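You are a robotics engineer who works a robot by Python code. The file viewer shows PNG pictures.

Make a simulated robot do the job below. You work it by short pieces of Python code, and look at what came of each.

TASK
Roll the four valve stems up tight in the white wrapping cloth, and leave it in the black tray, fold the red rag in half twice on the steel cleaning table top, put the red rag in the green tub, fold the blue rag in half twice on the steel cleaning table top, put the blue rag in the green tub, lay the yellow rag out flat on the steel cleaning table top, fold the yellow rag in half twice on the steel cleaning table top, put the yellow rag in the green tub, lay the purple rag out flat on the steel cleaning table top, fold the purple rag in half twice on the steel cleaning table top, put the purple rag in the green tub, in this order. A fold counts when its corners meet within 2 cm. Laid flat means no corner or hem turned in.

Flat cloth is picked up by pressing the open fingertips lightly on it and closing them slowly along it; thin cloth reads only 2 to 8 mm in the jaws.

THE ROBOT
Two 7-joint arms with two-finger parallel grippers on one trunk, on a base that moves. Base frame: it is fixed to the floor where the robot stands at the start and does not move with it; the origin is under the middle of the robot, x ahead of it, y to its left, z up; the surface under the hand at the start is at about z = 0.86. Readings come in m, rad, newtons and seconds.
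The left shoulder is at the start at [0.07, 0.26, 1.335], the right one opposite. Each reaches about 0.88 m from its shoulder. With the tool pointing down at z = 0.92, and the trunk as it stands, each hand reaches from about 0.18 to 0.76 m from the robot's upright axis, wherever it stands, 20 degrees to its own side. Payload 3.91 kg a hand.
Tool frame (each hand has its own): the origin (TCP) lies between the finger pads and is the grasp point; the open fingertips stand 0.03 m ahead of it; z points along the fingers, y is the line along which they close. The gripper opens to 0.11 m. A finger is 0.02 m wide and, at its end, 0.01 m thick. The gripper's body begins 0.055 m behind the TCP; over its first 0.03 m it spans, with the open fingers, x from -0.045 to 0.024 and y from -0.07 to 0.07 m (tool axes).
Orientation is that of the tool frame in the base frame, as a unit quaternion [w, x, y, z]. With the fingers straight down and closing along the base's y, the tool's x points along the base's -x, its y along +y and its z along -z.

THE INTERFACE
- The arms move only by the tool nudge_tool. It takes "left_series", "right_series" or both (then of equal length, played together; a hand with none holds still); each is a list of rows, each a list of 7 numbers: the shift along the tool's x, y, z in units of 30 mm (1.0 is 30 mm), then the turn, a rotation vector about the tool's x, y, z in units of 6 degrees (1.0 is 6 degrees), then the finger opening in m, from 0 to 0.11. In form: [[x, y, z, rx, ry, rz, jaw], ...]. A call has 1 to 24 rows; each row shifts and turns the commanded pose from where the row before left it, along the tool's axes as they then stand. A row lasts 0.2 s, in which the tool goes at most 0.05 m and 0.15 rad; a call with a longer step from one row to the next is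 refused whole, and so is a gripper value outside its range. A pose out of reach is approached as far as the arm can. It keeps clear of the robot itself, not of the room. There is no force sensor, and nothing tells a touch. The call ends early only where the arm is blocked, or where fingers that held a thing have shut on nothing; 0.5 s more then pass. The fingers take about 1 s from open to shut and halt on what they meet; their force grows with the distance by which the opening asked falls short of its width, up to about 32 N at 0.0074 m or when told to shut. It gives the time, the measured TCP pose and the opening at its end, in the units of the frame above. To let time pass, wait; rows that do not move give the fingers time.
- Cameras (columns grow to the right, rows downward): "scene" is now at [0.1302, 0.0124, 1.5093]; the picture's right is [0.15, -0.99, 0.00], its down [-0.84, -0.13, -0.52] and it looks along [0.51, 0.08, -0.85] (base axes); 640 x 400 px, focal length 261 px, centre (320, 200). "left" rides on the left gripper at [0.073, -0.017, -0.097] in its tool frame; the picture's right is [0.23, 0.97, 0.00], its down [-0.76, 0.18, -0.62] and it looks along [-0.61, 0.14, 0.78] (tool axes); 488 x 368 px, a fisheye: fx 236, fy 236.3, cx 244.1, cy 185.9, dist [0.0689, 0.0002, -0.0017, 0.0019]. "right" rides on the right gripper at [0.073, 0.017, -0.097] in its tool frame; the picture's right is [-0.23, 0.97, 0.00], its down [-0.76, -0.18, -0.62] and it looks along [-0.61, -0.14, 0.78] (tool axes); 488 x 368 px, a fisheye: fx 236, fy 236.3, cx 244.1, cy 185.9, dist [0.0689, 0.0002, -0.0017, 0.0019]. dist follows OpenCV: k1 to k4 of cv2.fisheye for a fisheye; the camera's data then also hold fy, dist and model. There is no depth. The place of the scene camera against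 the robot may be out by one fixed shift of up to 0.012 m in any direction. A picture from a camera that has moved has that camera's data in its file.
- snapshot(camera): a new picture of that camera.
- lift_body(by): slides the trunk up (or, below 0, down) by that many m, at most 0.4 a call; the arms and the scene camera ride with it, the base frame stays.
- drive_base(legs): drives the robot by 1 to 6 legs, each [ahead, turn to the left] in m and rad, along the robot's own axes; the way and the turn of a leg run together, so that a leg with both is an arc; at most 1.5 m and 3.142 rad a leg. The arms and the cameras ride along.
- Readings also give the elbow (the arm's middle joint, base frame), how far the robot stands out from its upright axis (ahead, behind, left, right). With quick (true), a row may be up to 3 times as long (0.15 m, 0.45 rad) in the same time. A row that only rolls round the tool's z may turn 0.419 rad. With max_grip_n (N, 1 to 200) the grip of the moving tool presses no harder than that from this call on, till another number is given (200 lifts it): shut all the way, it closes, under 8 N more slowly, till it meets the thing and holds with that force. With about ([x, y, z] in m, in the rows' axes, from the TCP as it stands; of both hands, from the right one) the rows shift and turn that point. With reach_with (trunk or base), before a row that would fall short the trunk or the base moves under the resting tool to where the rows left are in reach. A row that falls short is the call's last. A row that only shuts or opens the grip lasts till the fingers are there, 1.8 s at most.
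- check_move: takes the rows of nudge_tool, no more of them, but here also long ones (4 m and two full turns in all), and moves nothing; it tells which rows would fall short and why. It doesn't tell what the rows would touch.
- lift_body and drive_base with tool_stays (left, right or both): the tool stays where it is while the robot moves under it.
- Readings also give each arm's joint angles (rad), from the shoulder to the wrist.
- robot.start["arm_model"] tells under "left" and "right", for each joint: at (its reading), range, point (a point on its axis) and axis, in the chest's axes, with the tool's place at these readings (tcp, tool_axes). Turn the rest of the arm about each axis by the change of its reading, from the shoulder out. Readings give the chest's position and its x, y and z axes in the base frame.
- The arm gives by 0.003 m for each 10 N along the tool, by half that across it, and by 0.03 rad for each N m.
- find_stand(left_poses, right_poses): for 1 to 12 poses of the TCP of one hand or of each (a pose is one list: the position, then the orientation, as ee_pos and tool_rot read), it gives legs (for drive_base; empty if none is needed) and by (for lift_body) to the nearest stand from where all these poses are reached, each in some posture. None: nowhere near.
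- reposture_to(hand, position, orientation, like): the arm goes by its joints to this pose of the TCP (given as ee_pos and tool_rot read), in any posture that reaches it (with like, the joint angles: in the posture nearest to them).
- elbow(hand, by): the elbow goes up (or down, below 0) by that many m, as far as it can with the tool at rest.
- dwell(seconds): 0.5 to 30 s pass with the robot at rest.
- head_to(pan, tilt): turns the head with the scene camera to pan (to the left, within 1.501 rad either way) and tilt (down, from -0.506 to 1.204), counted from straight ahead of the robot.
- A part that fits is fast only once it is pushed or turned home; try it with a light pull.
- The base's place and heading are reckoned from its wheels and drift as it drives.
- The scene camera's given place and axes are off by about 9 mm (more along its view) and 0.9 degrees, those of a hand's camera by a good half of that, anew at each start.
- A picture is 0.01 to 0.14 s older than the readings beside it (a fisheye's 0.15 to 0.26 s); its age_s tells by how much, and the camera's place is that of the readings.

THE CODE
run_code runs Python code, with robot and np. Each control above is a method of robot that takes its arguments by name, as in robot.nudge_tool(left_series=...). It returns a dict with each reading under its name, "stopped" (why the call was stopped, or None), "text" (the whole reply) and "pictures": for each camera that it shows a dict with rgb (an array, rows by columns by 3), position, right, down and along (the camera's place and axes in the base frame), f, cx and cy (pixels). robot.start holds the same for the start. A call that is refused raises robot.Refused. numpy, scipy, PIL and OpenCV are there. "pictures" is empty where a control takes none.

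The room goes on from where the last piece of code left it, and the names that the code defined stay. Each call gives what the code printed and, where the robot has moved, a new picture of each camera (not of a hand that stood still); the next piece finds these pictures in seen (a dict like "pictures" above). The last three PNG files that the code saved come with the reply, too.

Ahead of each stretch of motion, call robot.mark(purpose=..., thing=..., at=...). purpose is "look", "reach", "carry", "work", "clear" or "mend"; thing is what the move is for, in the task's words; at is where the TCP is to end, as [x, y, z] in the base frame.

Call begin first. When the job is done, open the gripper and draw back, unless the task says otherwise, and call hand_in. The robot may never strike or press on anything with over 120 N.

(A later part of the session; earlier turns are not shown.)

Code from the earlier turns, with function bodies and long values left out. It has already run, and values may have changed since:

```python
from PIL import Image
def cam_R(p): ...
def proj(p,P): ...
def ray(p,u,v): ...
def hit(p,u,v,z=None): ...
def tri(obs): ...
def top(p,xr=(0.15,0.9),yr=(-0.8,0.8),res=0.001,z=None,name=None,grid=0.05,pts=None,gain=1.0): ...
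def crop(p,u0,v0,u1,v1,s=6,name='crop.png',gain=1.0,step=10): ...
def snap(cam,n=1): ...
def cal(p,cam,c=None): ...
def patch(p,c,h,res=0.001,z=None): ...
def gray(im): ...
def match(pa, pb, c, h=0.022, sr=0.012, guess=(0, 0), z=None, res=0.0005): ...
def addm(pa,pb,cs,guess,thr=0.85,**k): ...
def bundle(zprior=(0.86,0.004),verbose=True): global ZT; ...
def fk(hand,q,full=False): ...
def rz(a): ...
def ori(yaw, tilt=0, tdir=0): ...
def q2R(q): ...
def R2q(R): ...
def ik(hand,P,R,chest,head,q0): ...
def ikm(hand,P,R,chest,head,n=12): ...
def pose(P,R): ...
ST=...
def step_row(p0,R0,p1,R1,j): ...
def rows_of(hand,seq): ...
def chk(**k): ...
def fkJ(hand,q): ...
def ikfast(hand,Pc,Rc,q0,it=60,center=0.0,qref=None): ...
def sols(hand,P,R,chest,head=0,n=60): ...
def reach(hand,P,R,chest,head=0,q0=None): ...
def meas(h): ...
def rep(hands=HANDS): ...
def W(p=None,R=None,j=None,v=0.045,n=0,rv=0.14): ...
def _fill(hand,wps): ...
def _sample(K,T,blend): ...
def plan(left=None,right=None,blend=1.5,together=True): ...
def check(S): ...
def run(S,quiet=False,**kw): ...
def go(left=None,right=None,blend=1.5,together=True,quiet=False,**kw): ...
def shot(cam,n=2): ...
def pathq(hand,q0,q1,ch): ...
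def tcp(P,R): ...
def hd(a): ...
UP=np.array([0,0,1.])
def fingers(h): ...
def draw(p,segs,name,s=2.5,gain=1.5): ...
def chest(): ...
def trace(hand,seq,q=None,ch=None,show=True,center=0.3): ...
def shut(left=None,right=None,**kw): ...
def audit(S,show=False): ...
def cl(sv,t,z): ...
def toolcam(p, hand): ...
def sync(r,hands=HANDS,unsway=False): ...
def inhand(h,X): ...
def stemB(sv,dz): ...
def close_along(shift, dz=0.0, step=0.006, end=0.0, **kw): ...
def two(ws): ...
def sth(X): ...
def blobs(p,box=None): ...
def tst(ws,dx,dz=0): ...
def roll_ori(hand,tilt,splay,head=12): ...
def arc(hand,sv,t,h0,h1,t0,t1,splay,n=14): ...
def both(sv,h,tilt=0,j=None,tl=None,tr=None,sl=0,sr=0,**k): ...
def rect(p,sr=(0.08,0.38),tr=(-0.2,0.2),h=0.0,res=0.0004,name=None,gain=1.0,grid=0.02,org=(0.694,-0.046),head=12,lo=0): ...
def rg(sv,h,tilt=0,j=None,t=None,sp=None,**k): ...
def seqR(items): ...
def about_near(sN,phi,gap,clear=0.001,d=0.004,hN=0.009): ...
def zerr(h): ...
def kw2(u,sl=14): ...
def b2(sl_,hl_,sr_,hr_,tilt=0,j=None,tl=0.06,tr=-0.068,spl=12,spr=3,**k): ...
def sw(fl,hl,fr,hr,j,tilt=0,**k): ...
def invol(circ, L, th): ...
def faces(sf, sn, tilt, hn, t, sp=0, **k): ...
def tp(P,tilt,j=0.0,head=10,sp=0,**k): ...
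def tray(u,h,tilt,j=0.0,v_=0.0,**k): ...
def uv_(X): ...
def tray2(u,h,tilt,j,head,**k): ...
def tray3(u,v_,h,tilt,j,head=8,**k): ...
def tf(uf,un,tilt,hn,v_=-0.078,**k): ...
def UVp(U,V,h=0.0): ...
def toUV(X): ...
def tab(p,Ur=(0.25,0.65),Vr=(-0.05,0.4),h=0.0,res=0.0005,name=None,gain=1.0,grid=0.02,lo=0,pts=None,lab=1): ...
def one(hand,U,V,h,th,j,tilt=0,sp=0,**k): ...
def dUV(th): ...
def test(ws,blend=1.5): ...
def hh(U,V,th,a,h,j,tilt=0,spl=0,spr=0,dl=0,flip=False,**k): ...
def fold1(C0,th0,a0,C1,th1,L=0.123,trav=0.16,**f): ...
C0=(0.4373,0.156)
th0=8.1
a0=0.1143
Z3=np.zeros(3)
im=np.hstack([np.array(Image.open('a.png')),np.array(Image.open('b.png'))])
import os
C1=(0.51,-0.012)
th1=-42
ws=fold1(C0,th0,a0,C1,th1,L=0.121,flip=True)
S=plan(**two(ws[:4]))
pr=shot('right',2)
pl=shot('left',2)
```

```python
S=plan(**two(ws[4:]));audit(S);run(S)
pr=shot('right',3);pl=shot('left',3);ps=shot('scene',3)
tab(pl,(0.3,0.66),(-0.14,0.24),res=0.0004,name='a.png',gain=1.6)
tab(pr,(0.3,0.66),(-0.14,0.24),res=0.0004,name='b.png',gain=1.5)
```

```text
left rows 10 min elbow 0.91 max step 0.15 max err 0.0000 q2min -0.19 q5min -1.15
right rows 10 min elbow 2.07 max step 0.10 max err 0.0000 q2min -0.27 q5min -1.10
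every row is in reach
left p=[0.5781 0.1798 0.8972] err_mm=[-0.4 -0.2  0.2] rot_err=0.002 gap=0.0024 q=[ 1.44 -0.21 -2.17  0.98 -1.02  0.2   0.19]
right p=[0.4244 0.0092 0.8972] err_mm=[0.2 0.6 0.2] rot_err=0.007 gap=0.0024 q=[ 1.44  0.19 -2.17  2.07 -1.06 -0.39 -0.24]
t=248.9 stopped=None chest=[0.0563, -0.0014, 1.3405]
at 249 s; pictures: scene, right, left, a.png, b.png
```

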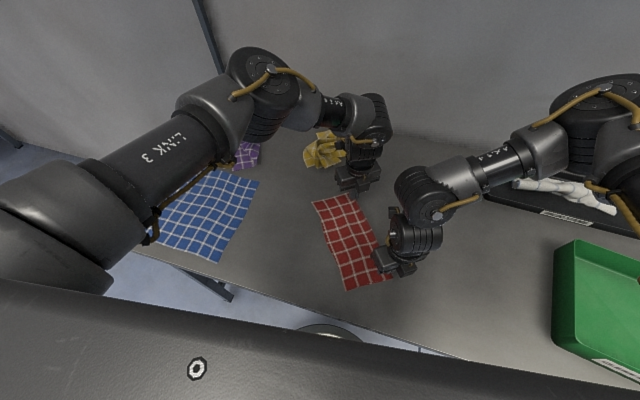

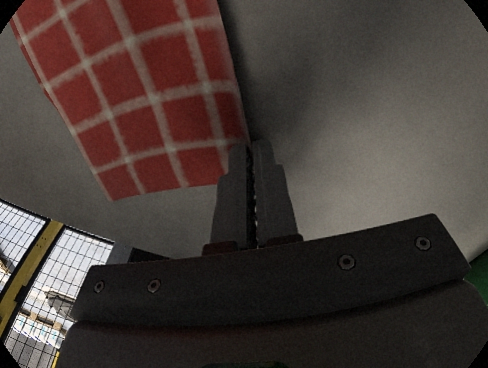

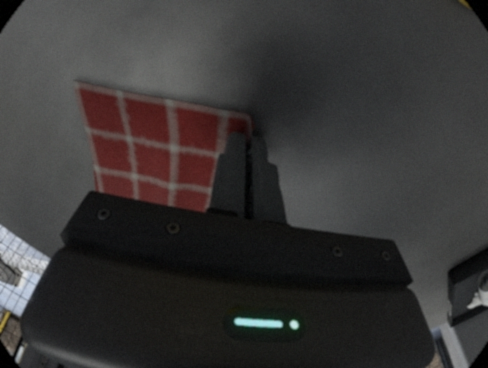

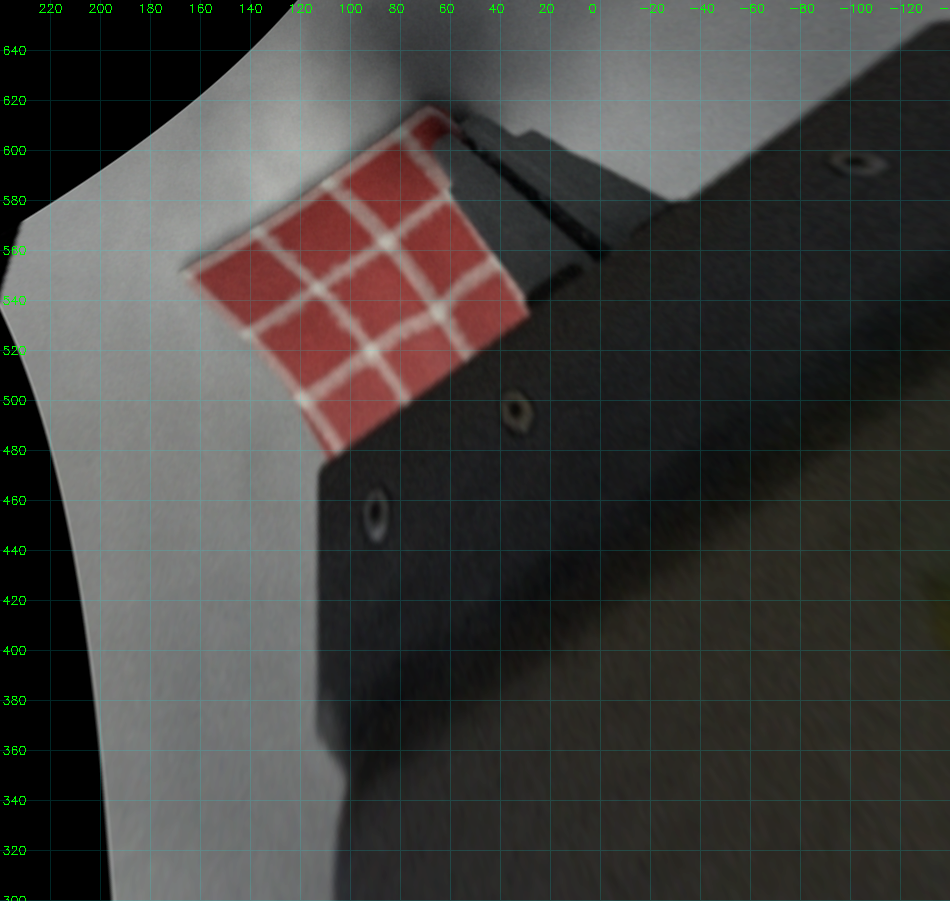

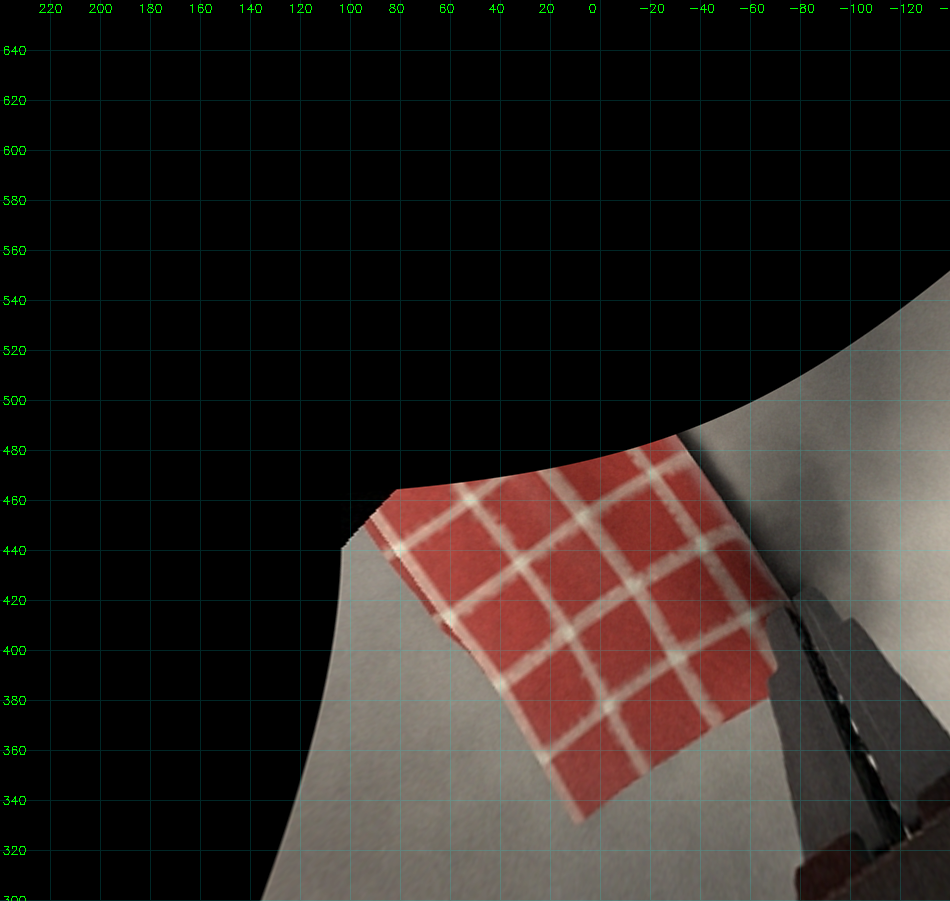

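```python
def after1(C1,th1,a,flip=True):
    d=dUV(th1);C1=np.array(C1);C2=C1-0.0535*d;th2=th1+90
    ws=[hh(*(C1+0.004*d),th1,a,0.007,0.012,flip=flip,n=1.5),hh(*(C1+0.014*d),th1,a,0.010,0.03,flip=flip,n=2),hh(*(C1+0.014*d),th1,a,0.04,0.03,flip=flip,v=0.025)]
    # swing round in steps so the two hands orbit each other
    for f in (0.33,0.66,1.0):
        th=th1+90*f;aa=a+(0.048-a)*f**1.5;c=(C1+0.014*d)*(1-f)+C2*f;sp=9*f
        wl=hh(*c,th,aa,0.05-0.018*f*f,0.03,spl=sp,spr=sp,v=0.04,rv=0.145)[0]
        pr_=UVp(*c,0.05-0.018*f*f)-aa*hd(th+90);yaw=(th1+270)-90*f
        R=ori(yaw,sp,th+90)
        ws.append((wl,W(tcp(pr_,R),R,0.03,v=0.04,rv=0.145)))
    return ws,C2,th2
ws,C2,th2=after1(C1,th1,a0+0.001)
print(C2,th2)
robot.mark(purpose='reach',thing='red rag (middle of the strip)',at=[float(x) for x in hh(*C2,th2,0.048,0,0.03,spl=9,spr=9)[1]['p']])
S=test(ws)
# clearance between the two grippers (boxes for body, camera and wrist)
def boxpts(hand):
    sy=-0.017 if hand=='left' else 0.017;P=[]
    for x in np.linspace(-0.045,0.024,4):
        for y in np.linspace(-0.07,0.07,8):
            for z in (-0.055,-0.085): P.append((x,y,z))
    for x in (0.055,0.095):
        for y in (-0.025,0,0.025):
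            for z in (-0.075,-0.12): P.append((x,y+sy,z))
    for z in (-0.11,-0.15,-0.19,-0.23):
        for a_ in np.arange(0,6.28,0.5): P.append((0.05*np.cos(a_),0.05*np.sin(a_),z))
    for y in (-0.03,0.03):
        for x in (-0.01,0.01):
            for z in (0.03,0,-0.03): P.append((x,y,z))
    return np.array(P)
from scipy.spatial.distance import cdist
def clear(S):
    A,B=boxpts('left'),boxpts('right');n=len(next(iter(S.values())))
    Lq=S.get('left',[ST['cmd']['left']+(0,)]*n);Rq=S.get('right',[ST['cmd']['right']+(0,)]*n)
    return np.round([cdist(l[0]+A@l[1].T,r[0]+B@r[1].T).min() for l,r in zip(Lq,Rq)],3)
print(clear(S))
```

```text
[0.479 0.031] 48
left rows 18 min elbow 0.84 max step 0.20 max err 0.0000 q2min -0.23 q5min -1.16
right rows 18 min elbow 1.70 max step 0.12 max err 0.0000 q2min 0.20 q5min -1.10
every row is in reach
left q7 range 0.04 2.19 q4 max 1.89 end [ 1.41  0.12 -1.96  1.89 -1.09 -0.37  2.19]
right q7 range -0.27 0.98 q4 max 2.14 end [ 1.44  0.22 -1.96  1.7  -1.04 -0.09  0.98]
[0.087 0.087 0.087 0.087 0.087 0.083 0.081 0.089 0.097 0.087 0.076 0.063 0.049 0.037 0.028 0.025 0.031 0.034]
at 249 s; pictures: scene
```

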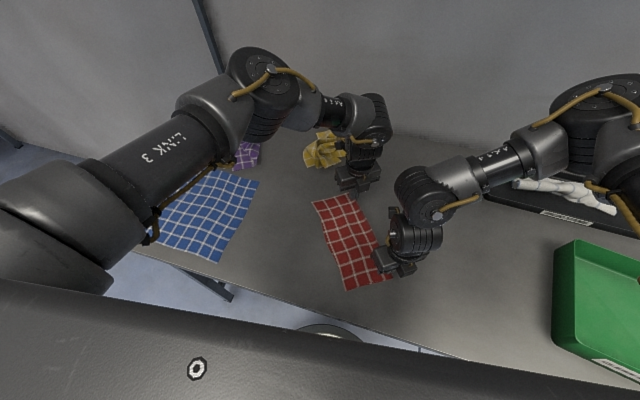

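```python
run(S)
pr=shot('right',3);pl=shot('left',3)
def loc(p,C,th,ur=(-0.16,0.16),vr=(-0.1,0.1),h=0.001,res=0.0003,name=None,gain=1.5,grid=0.01,lo=0):
    # view in a frame at C with 'forward' th: rows = forward (up), columns = left
    o=UVp(*C);return rect(p,sr=(-ur[1],-ur[0]),tr=vr,h=h,res=res,name=name,gain=gain,grid=grid,org=(o[0],o[1]),head=th,lo=lo)
def pair(ims,name):
    H=max(i.shape[0] for i in ims);Image.fromarray(np.hstack([np.pad(i,((0,H-i.shape[0]),(0,6),(0,0))) for i in ims])).save(name)
pair([loc(pl,C2,th2,vr=(0.0,0.1),gain=1.7),loc(pr,C2,th2,vr=(-0.1,0.0))],'a.png')
```

```text
left p=[0.4232 0.1666 0.9216] err_mm=[ 0.8  1.2 -1. ] rot_err=0.004 gap=0.0296 q=[ 1.34  0.15 -1.86  1.88 -1.19 -0.41  2.15]
right p=[0.5009 0.0947 0.9222] err_mm=[ 0.1 -0.1 -0.4] rot_err=0.006 gap=0.0296 q=[ 1.42  0.23 -1.93  1.7  -1.07 -0.11  0.96]
t=253.6 stopped=None chest=[0.0563, -0.0012, 1.3403]
at 254 s; pictures: scene, right, left, a.png
```

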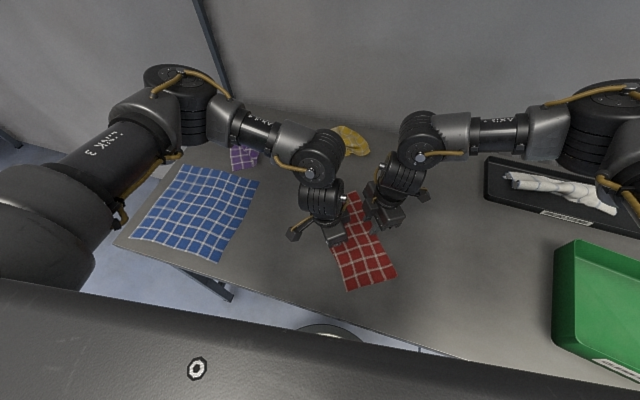

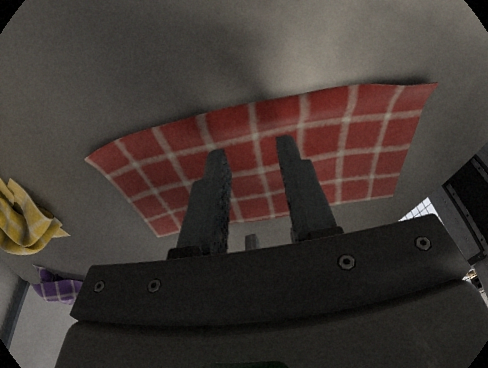

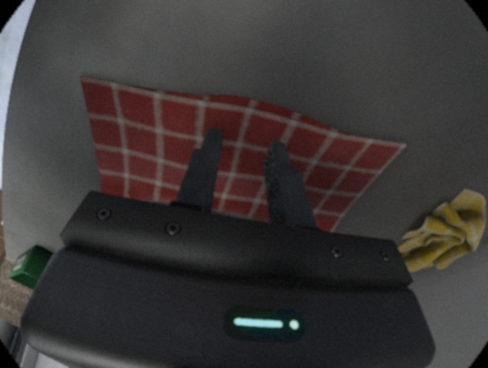

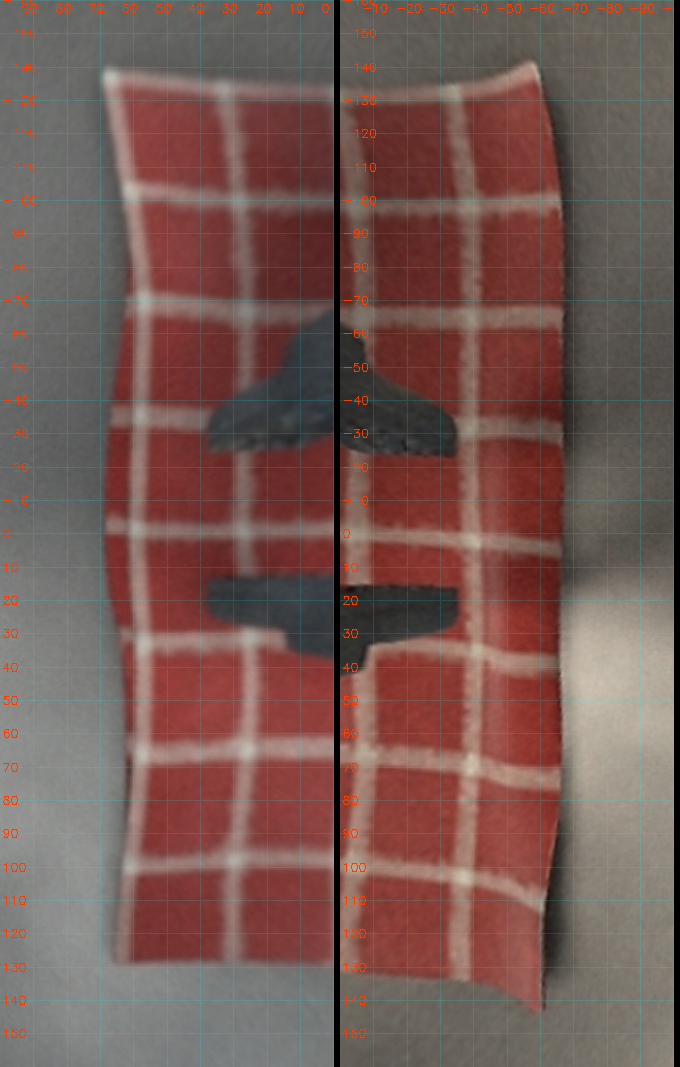

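```python
d2=dUV(th2);l2=dUV(th2+90)
C2b=np.array(C2)+0.002*d2-0.002*l2;th2b=th2-1.0;a2=0.046
k2=dict(spl=10,spr=10)
S=plan(**two([hh(*C2b,th2b,a2,0.012,0.034,v=0.015,**k2),hh(*C2b,th2b,a2,0.001,0.034,v=0.006,**k2)]),blend=1.0);print(clear(S));run(S)
close_along({'left':Z3,'right':Z3},step=0.006)
pr=shot('right',3);pl=shot('left',3)
pair([loc(pl,C2b,th2b,vr=(0.0,0.1),gain=1.7),loc(pr,C2b,th2b,vr=(-0.1,0.0))],'a.png')
pair([crop(pl,170,70,330,200,3,None,gain=1.7,step=20),crop(pr,170,70,330,200,3,None,gain=1.4,step=20)],'b.png')
```

```text
[0.033 0.033 0.033 0.033 0.033]
left p=[0.4272 0.1655 0.8937] err_mm=[0.2 0.3 2.2] rot_err=0.007 gap=0.0337 q=[ 1.28  0.15 -1.88  1.81 -1.13 -0.45  2.05]
right p=[0.5018 0.0957 0.8931] err_mm=[-0.1  0.4  1.6] rot_err=0.002 gap=0.0337 q=[ 1.36  0.22 -1.94  1.63 -1.02 -0.12  0.91]
t=254.9 stopped=None chest=[0.0552, -0.0013, 1.3407]
left p=[0.4275 0.1653 0.8936] err_mm=[0.5 0.1 2.1] rot_err=0.005 gap=0.0065 q=[ 1.28  0.16 -1.87  1.8  -1.13 -0.45  2.04]
right p=[0.5013 0.0955 0.8931] err_mm=[-0.6  0.2  1.6] rot_err=0.005 gap=0.0020 q=[ 1.36  0.23 -1.94  1.63 -1.02 -0.13  0.91]
t=262.0 stopped=None chest=[0.0553, -0.0015, 1.3404]
at 262 s; pictures: scene, right, left, a.png, b.png
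```

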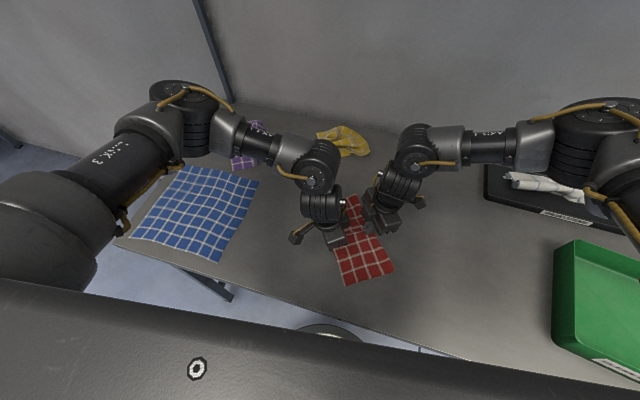

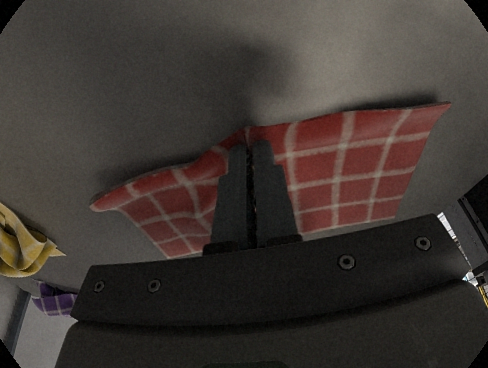

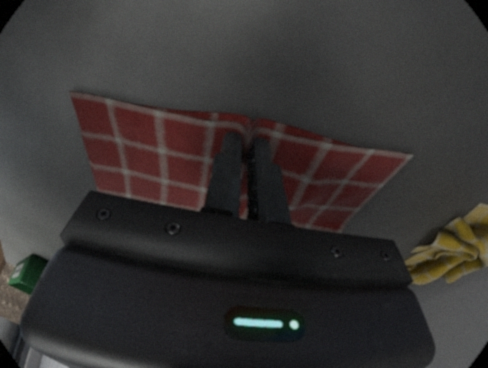

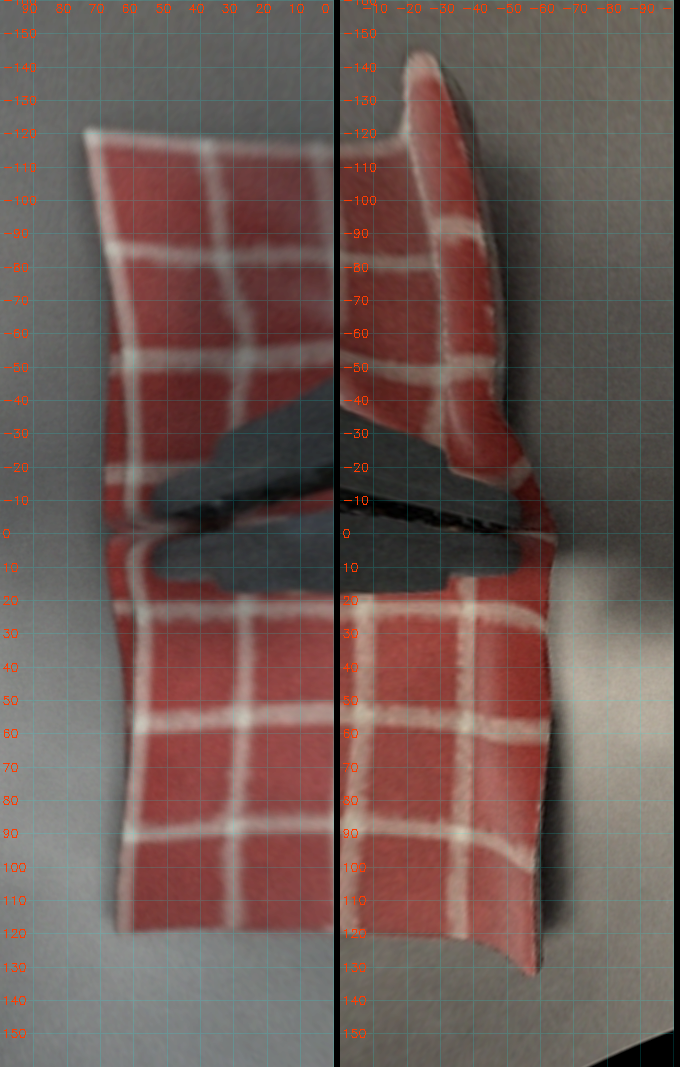

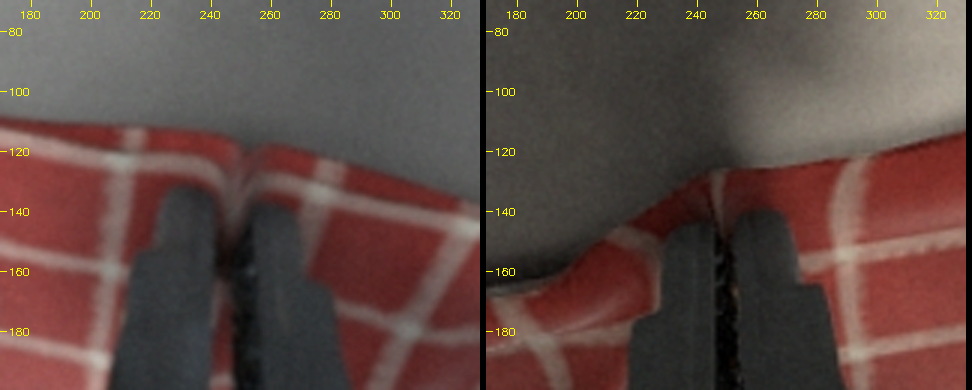

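```python
C3=C2b+0.105*d2
ws=fold1(C2b,th2b,a2,C3,th2b,L=0.121,**k2)
robot.mark(purpose='work',thing='red rag (second fold)',at=[float(x) for x in ws[-1][1]['p']])
S=test(ws);run(S)
pr=shot('right',3);pl=shot('left',3);ps=shot('scene',4)
pair([loc(pl,C3,th2b,ur=(-0.16,0.04),vr=(-0.02,0.1),gain=1.7,res=0.00025),loc(pr,C3,th2b,ur=(-0.16,0.04),vr=(-0.1,0.02),res=0.00025)],'a.png')
loc(ps,C3,th2b,ur=(-0.17,0.05),vr=(-0.11,0.11),res=0.0003,name='b.png')
```

```text
left rows 17 min elbow 1.57 max step 0.12 max err 0.0000 q2min 0.01 q5min -1.09
right rows 17 min elbow 1.09 max step 0.15 max err 0.0000 q2min 0.01 q5min -1.06
every row is in reach
left q7 range 1.72 2.52 q4 max 2.14 end [ 1.32  0.27 -1.84  1.57 -1.05 -0.27  1.72]
right q7 range 0.66 1.24 q4 max 2.04 end [ 1.37  0.01 -1.92  1.09 -1.06  0.12  0.66]
left p=[0.4976 0.2442 0.8978] err_mm=[1.1 0.3 1.3] rot_err=0.005 gap=0.0071 q=[ 1.38  0.25 -1.95  1.59 -0.97 -0.22  1.76]
right p=[0.5721 0.1731 0.8973] err_mm=[-0.8  0.4  0.8] rot_err=0.005 gap=0.0020 q=[ 1.38  0.   -1.96  1.11 -1.03  0.13  0.69]
t=265.9 stopped=None chest=[0.0555, -0.0015, 1.3401]
at 266 s; pictures: scene, right, left, a.png, b.png
```

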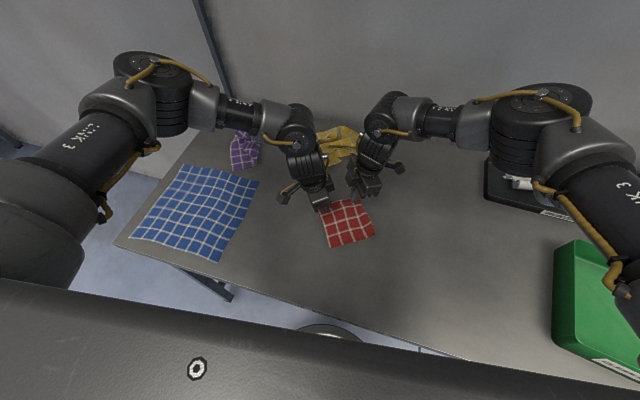

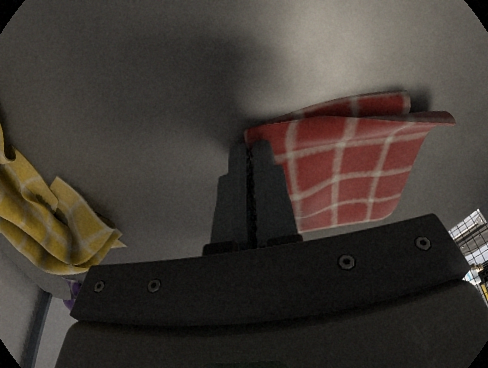

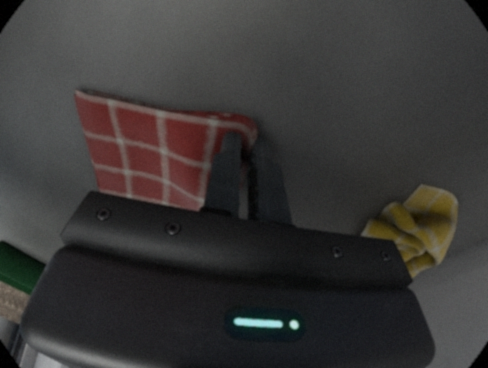

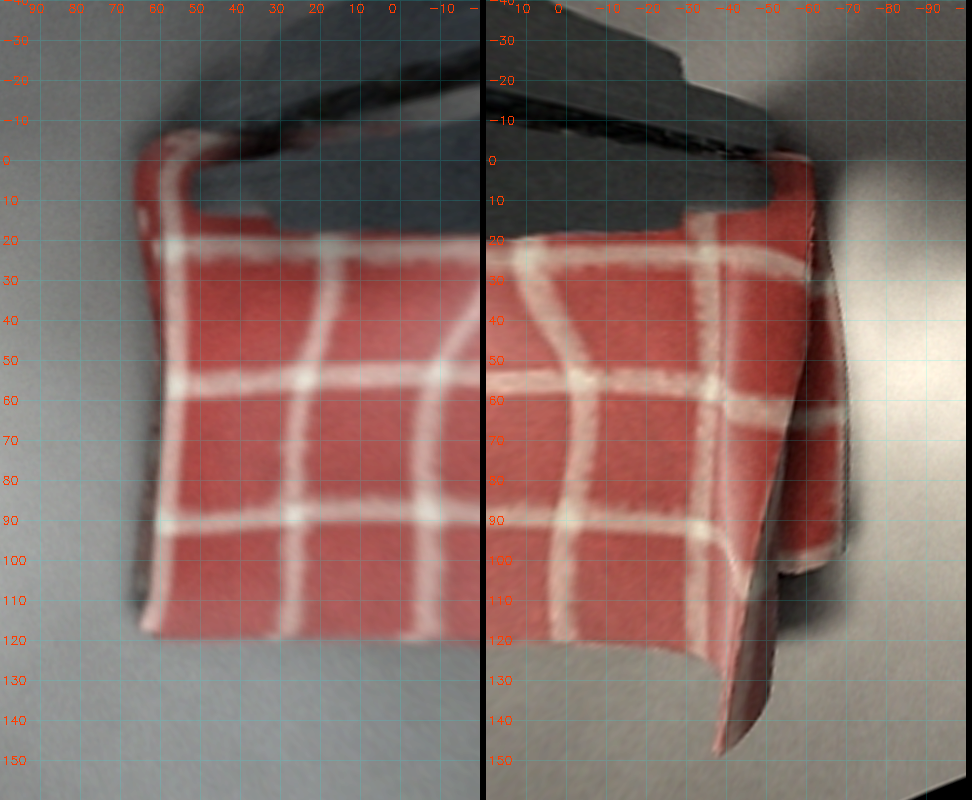

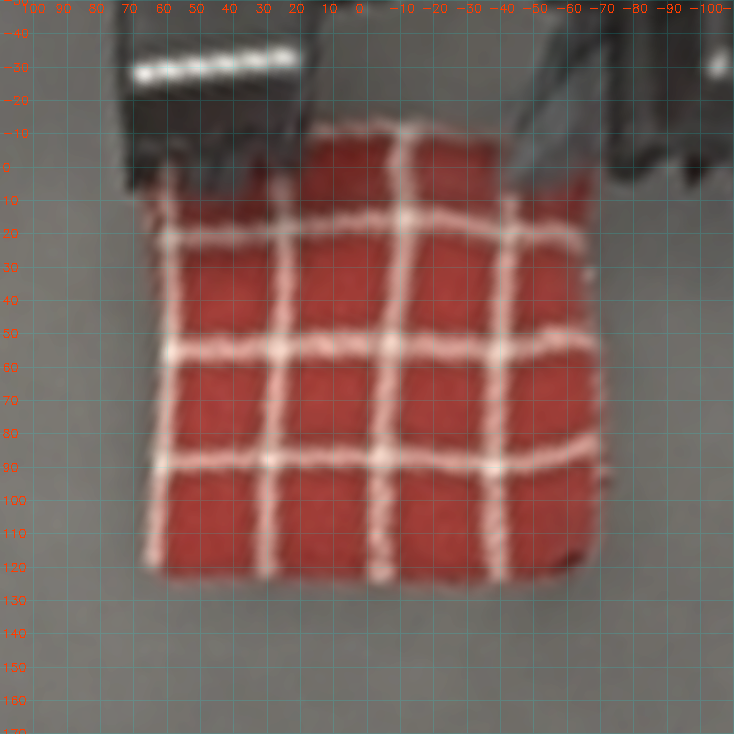

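```python
d=dUV(th2b)
ws=[hh(*(C3+0.004*d),th2b,a2,0.008,0.014,n=1.5,**k2),hh(*(C3+0.014*d),th2b,a2,0.011,0.034,n=2,**k2),hh(*(C3+0.012*d),th2b,a2+0.004,0.05,0.034,v=0.025,**k2)]
cS=C3-0.12*d+0.064*dUV(th2b+90)
wl=one('left',*(cS+0.075*dUV(th2b+90)+0.0*d),0.06,th2b-10,0.06,sp=12,v=0.035)
wr=one('right',*(C3-0.10*d-0.01*dUV(th2b+90)),0.06,th2b,0.04,v=0.035)
ws.append((wl,wr))
robot.mark(purpose='clear',thing='red rag',at=[float(x) for x in wr['p']])
S=test(ws,1.0);print(clear(S));run(S)
pr=shot('right',4);pl=shot('left',4);ps=shot('scene',5)
pair([loc(pl,C3,th2b,ur=(-0.16,0.04),vr=(-0.02,0.11),gain=1.7,res=0.00025),loc(pr,C3,th2b,ur=(-0.16,0.04),vr=(-0.1,0.04),res=0.00025)],'a.png')
loc(ps,C3,th2b,ur=(-0.17,0.05),vr=(-0.11,0.11),res=0.0003,name='b.png')
```

```text
left rows 11 min elbow 1.55 max step 0.14 max err 0.0000 q2min 0.26 q5min -1.06
right rows 11 min elbow 1.02 max step 0.15 max err 0.0000 q2min -0.02 q5min -1.10
every row is in reach
left q7 range 1.69 2.06 q4 max 2.24 end [ 1.47  0.34 -2.03  2.24 -1.03 -0.48  2.06]
right q7 range 0.63 1.25 q4 max 1.73 end [ 1.57  0.   -2.05  1.73 -1.1  -0.07  1.25]
[0.034 0.033 0.033 0.033 0.037 0.042 0.048 0.053 0.058 0.064 0.067]
left p=[0.3483 0.2209 0.9499] err_mm=[ 0.9  0.6 -0.4] rot_err=0.003 gap=0.0605 q=[ 1.44  0.35 -1.99  2.24 -1.08 -0.49  2.06]
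right p=[0.4739 0.1292 0.9509] err_mm=[ 0.1  0.9 -0.1] rot_err=0.004 gap=0.0401 q=[ 1.48  0.04 -1.91  1.7  -1.25 -0.14  1.2 ]
t=268.8 stopped=None chest=[0.0565, -0.0009, 1.341]
at 269 s; pictures: scene, right, left, a.png, b.png
```

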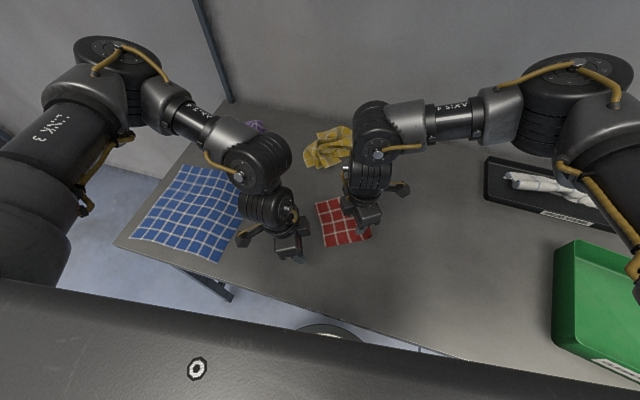

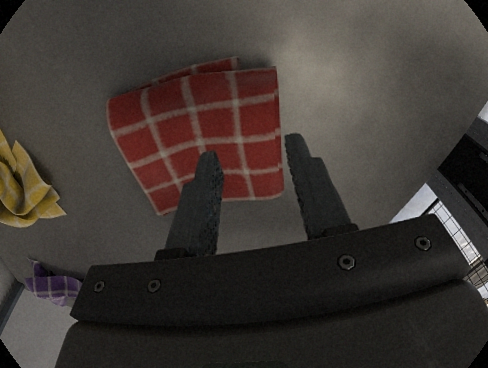

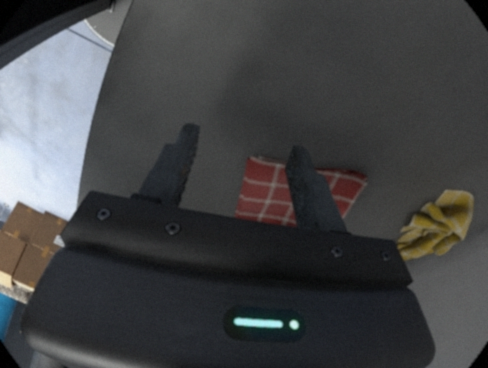

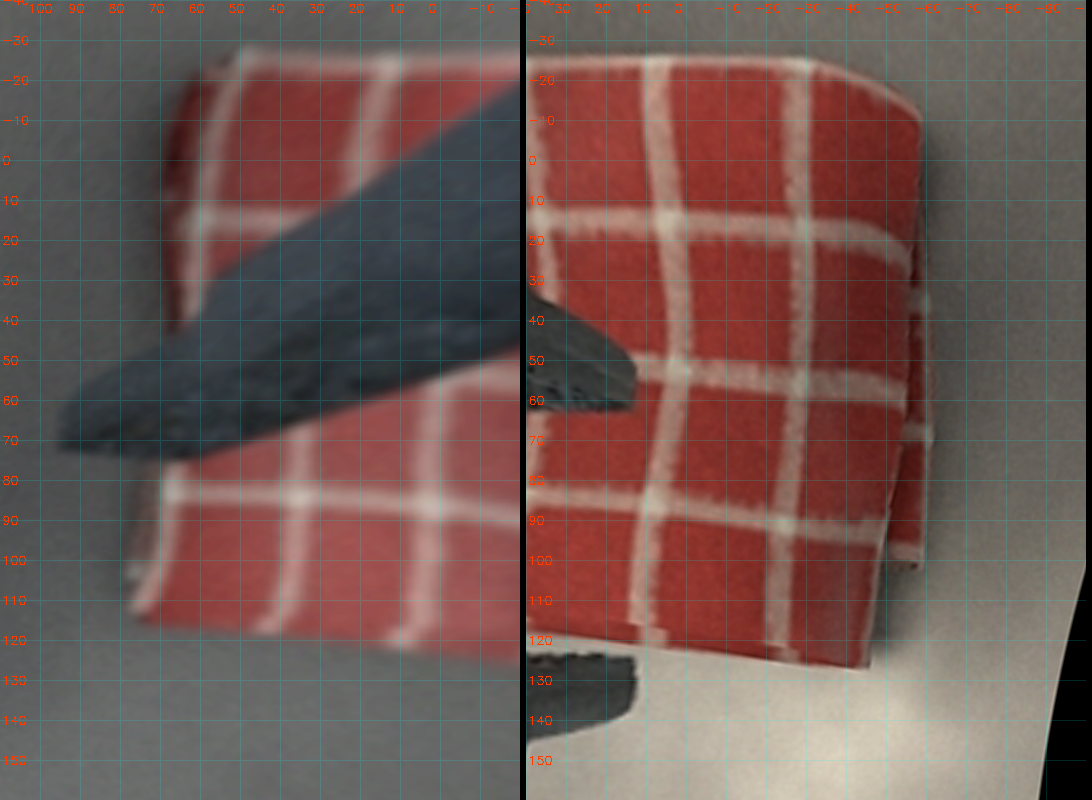

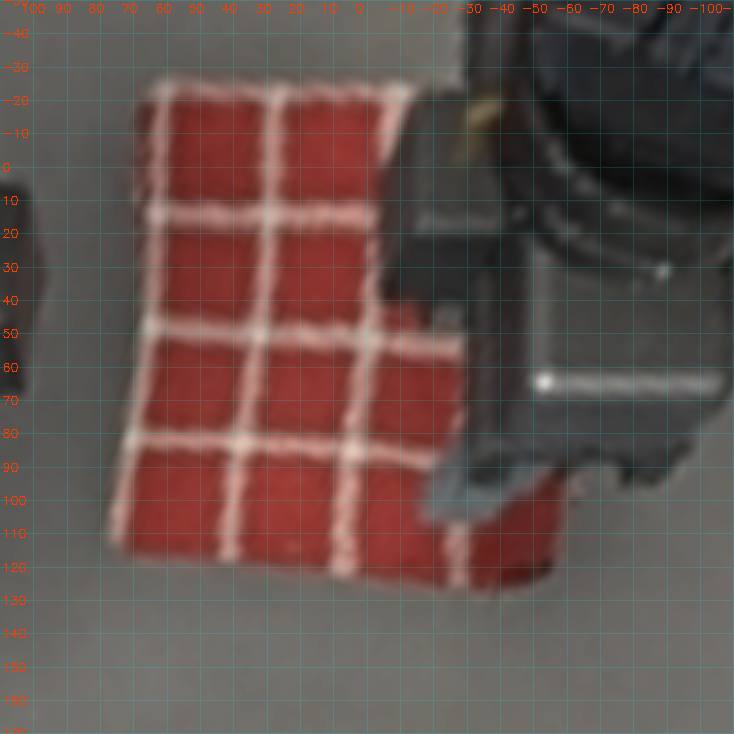

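```python
pl=shot('left',8);pr=shot('right',8)
crop(pl,230,140,310,200,11,'a.png',gain=2.2,step=10)
crop(pr,90,45,300,225,4,'b.png',gain=1.6,step=20)
print(toUV(pl['position']),toUV(pr['position']))
```

```text
[0.332 0.222 0.175] [ 0.521 -0.039  0.181]
at 269 s; pictures: a.png, b.png
```

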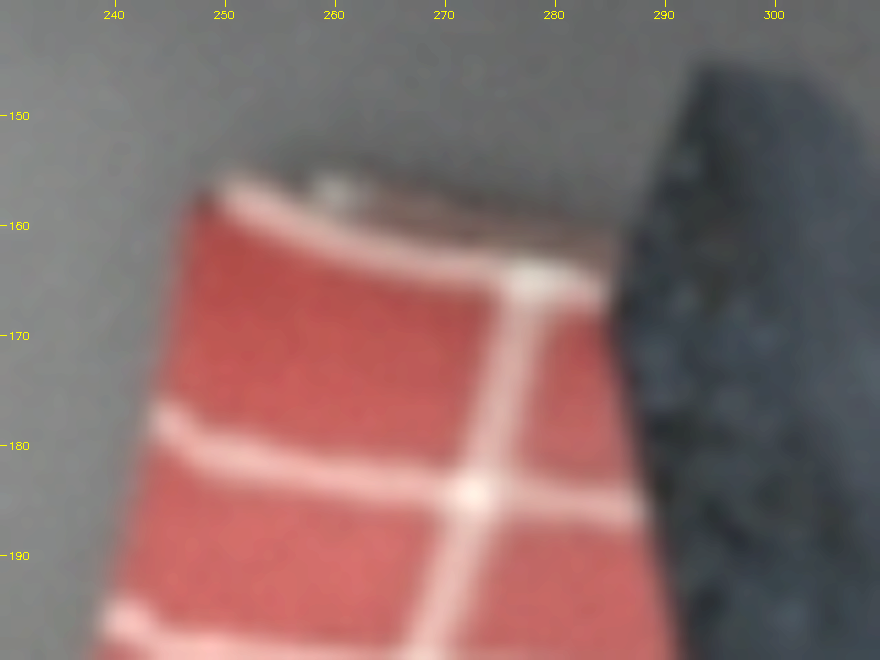

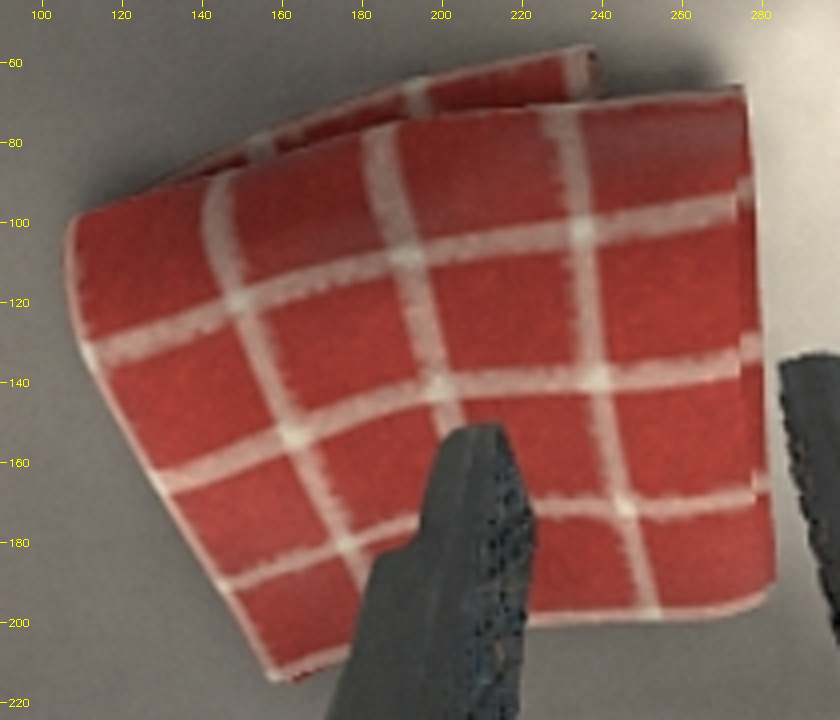

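```python
def pinch(hands,js=(0.029,0.022,0.015,0.008),**kw):
    S={}
    for h in hands:
        p,R=ST['cmd'][h];j0=ST['jaw'][h];seq=[j for j in js if j<j0-0.003]
        S[h]=[(p+UP*0.0002*(-1)**i,R,j) for i,j in enumerate(seq)]+[(p+UP*0.0003,R,0.0),(p,R,0.0)]
    n=max(len(v) for v in S.values());S={h:v+[v[-1]]*(n-len(v)) for h,v in S.items()}
    return run(S,**kw)
PK=C3-0.081*d+0.030*dUV(th2b+90);thk=th2b-5.5
wr=[one('right',*PK,0.025,thk,0.036,v=0.02),one('right',*PK,0.008,thk,0.036,v=0.012),one('right',*PK,0.0012,thk,0.036,v=0.005)]
wl=[one('left',0.41,0.27,0.06,22,0.09,sp=5,v=0.035),one('left',0.437,0.372,0.035,12,0.108,v=0.035)]
robot.mark(purpose='reach',thing='red rag (folded)',at=[float(x) for x in wr[-1]['p']])
S=plan(left=wl,right=wr,together=False,blend=1.0);audit(S);print(clear(S).min());run(S)
pinch(['right'])
pr=shot('right',3);pl=shot('left',3);ps=shot('scene',3)
crop(pr,90,30,400,240,3,'a.png',gain=1.5,step=20)
tab(pl,(0.27,0.61),(0.30,0.48),res=0.0004,name='b.png',gain=1.6)
top(ps,(0.40,0.76),(-0.66,-0.28),0.0005,0.93,'c.png',0.02,None,1.3)
```

```text
left rows 8 min elbow 1.93 max step 0.16 max err 0.0000 q2min 0.38 q5min -1.12
right rows 8 min elbow 1.48 max step 0.06 max err 0.0000 q2min -0.11 q5min -1.14
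every row is in reach
0.07
left p=[0.3502 0.4557 0.9256] err_mm=[ 0.1  1.  -0.4] rot_err=0.004 gap=0.1054 q=[ 1.53  0.79 -2.08  1.94 -1.07 -0.22  0.96]
right p=[0.4578 0.1709 0.8941] err_mm=[0.3 1.4 1.9] rot_err=0.005 gap=0.0354 q=[ 1.37 -0.1  -1.94  1.47 -1.21 -0.16  1.21]
t=271.1 stopped=None chest=[0.0558, -0.0013, 1.3345]
right p=[0.4576 0.1707 0.8942] err_mm=[0.1 1.2 2. ] rot_err=0.004 gap=0.0020 q=[ 1.37 -0.09 -1.94  1.48 -1.21 -0.17  1.21]
t=273.7 stopped=None chest=[0.0557, -0.0011, 1.3345]
at 274 s; pictures: scene, right, left, a.png, b.png, c.png
```

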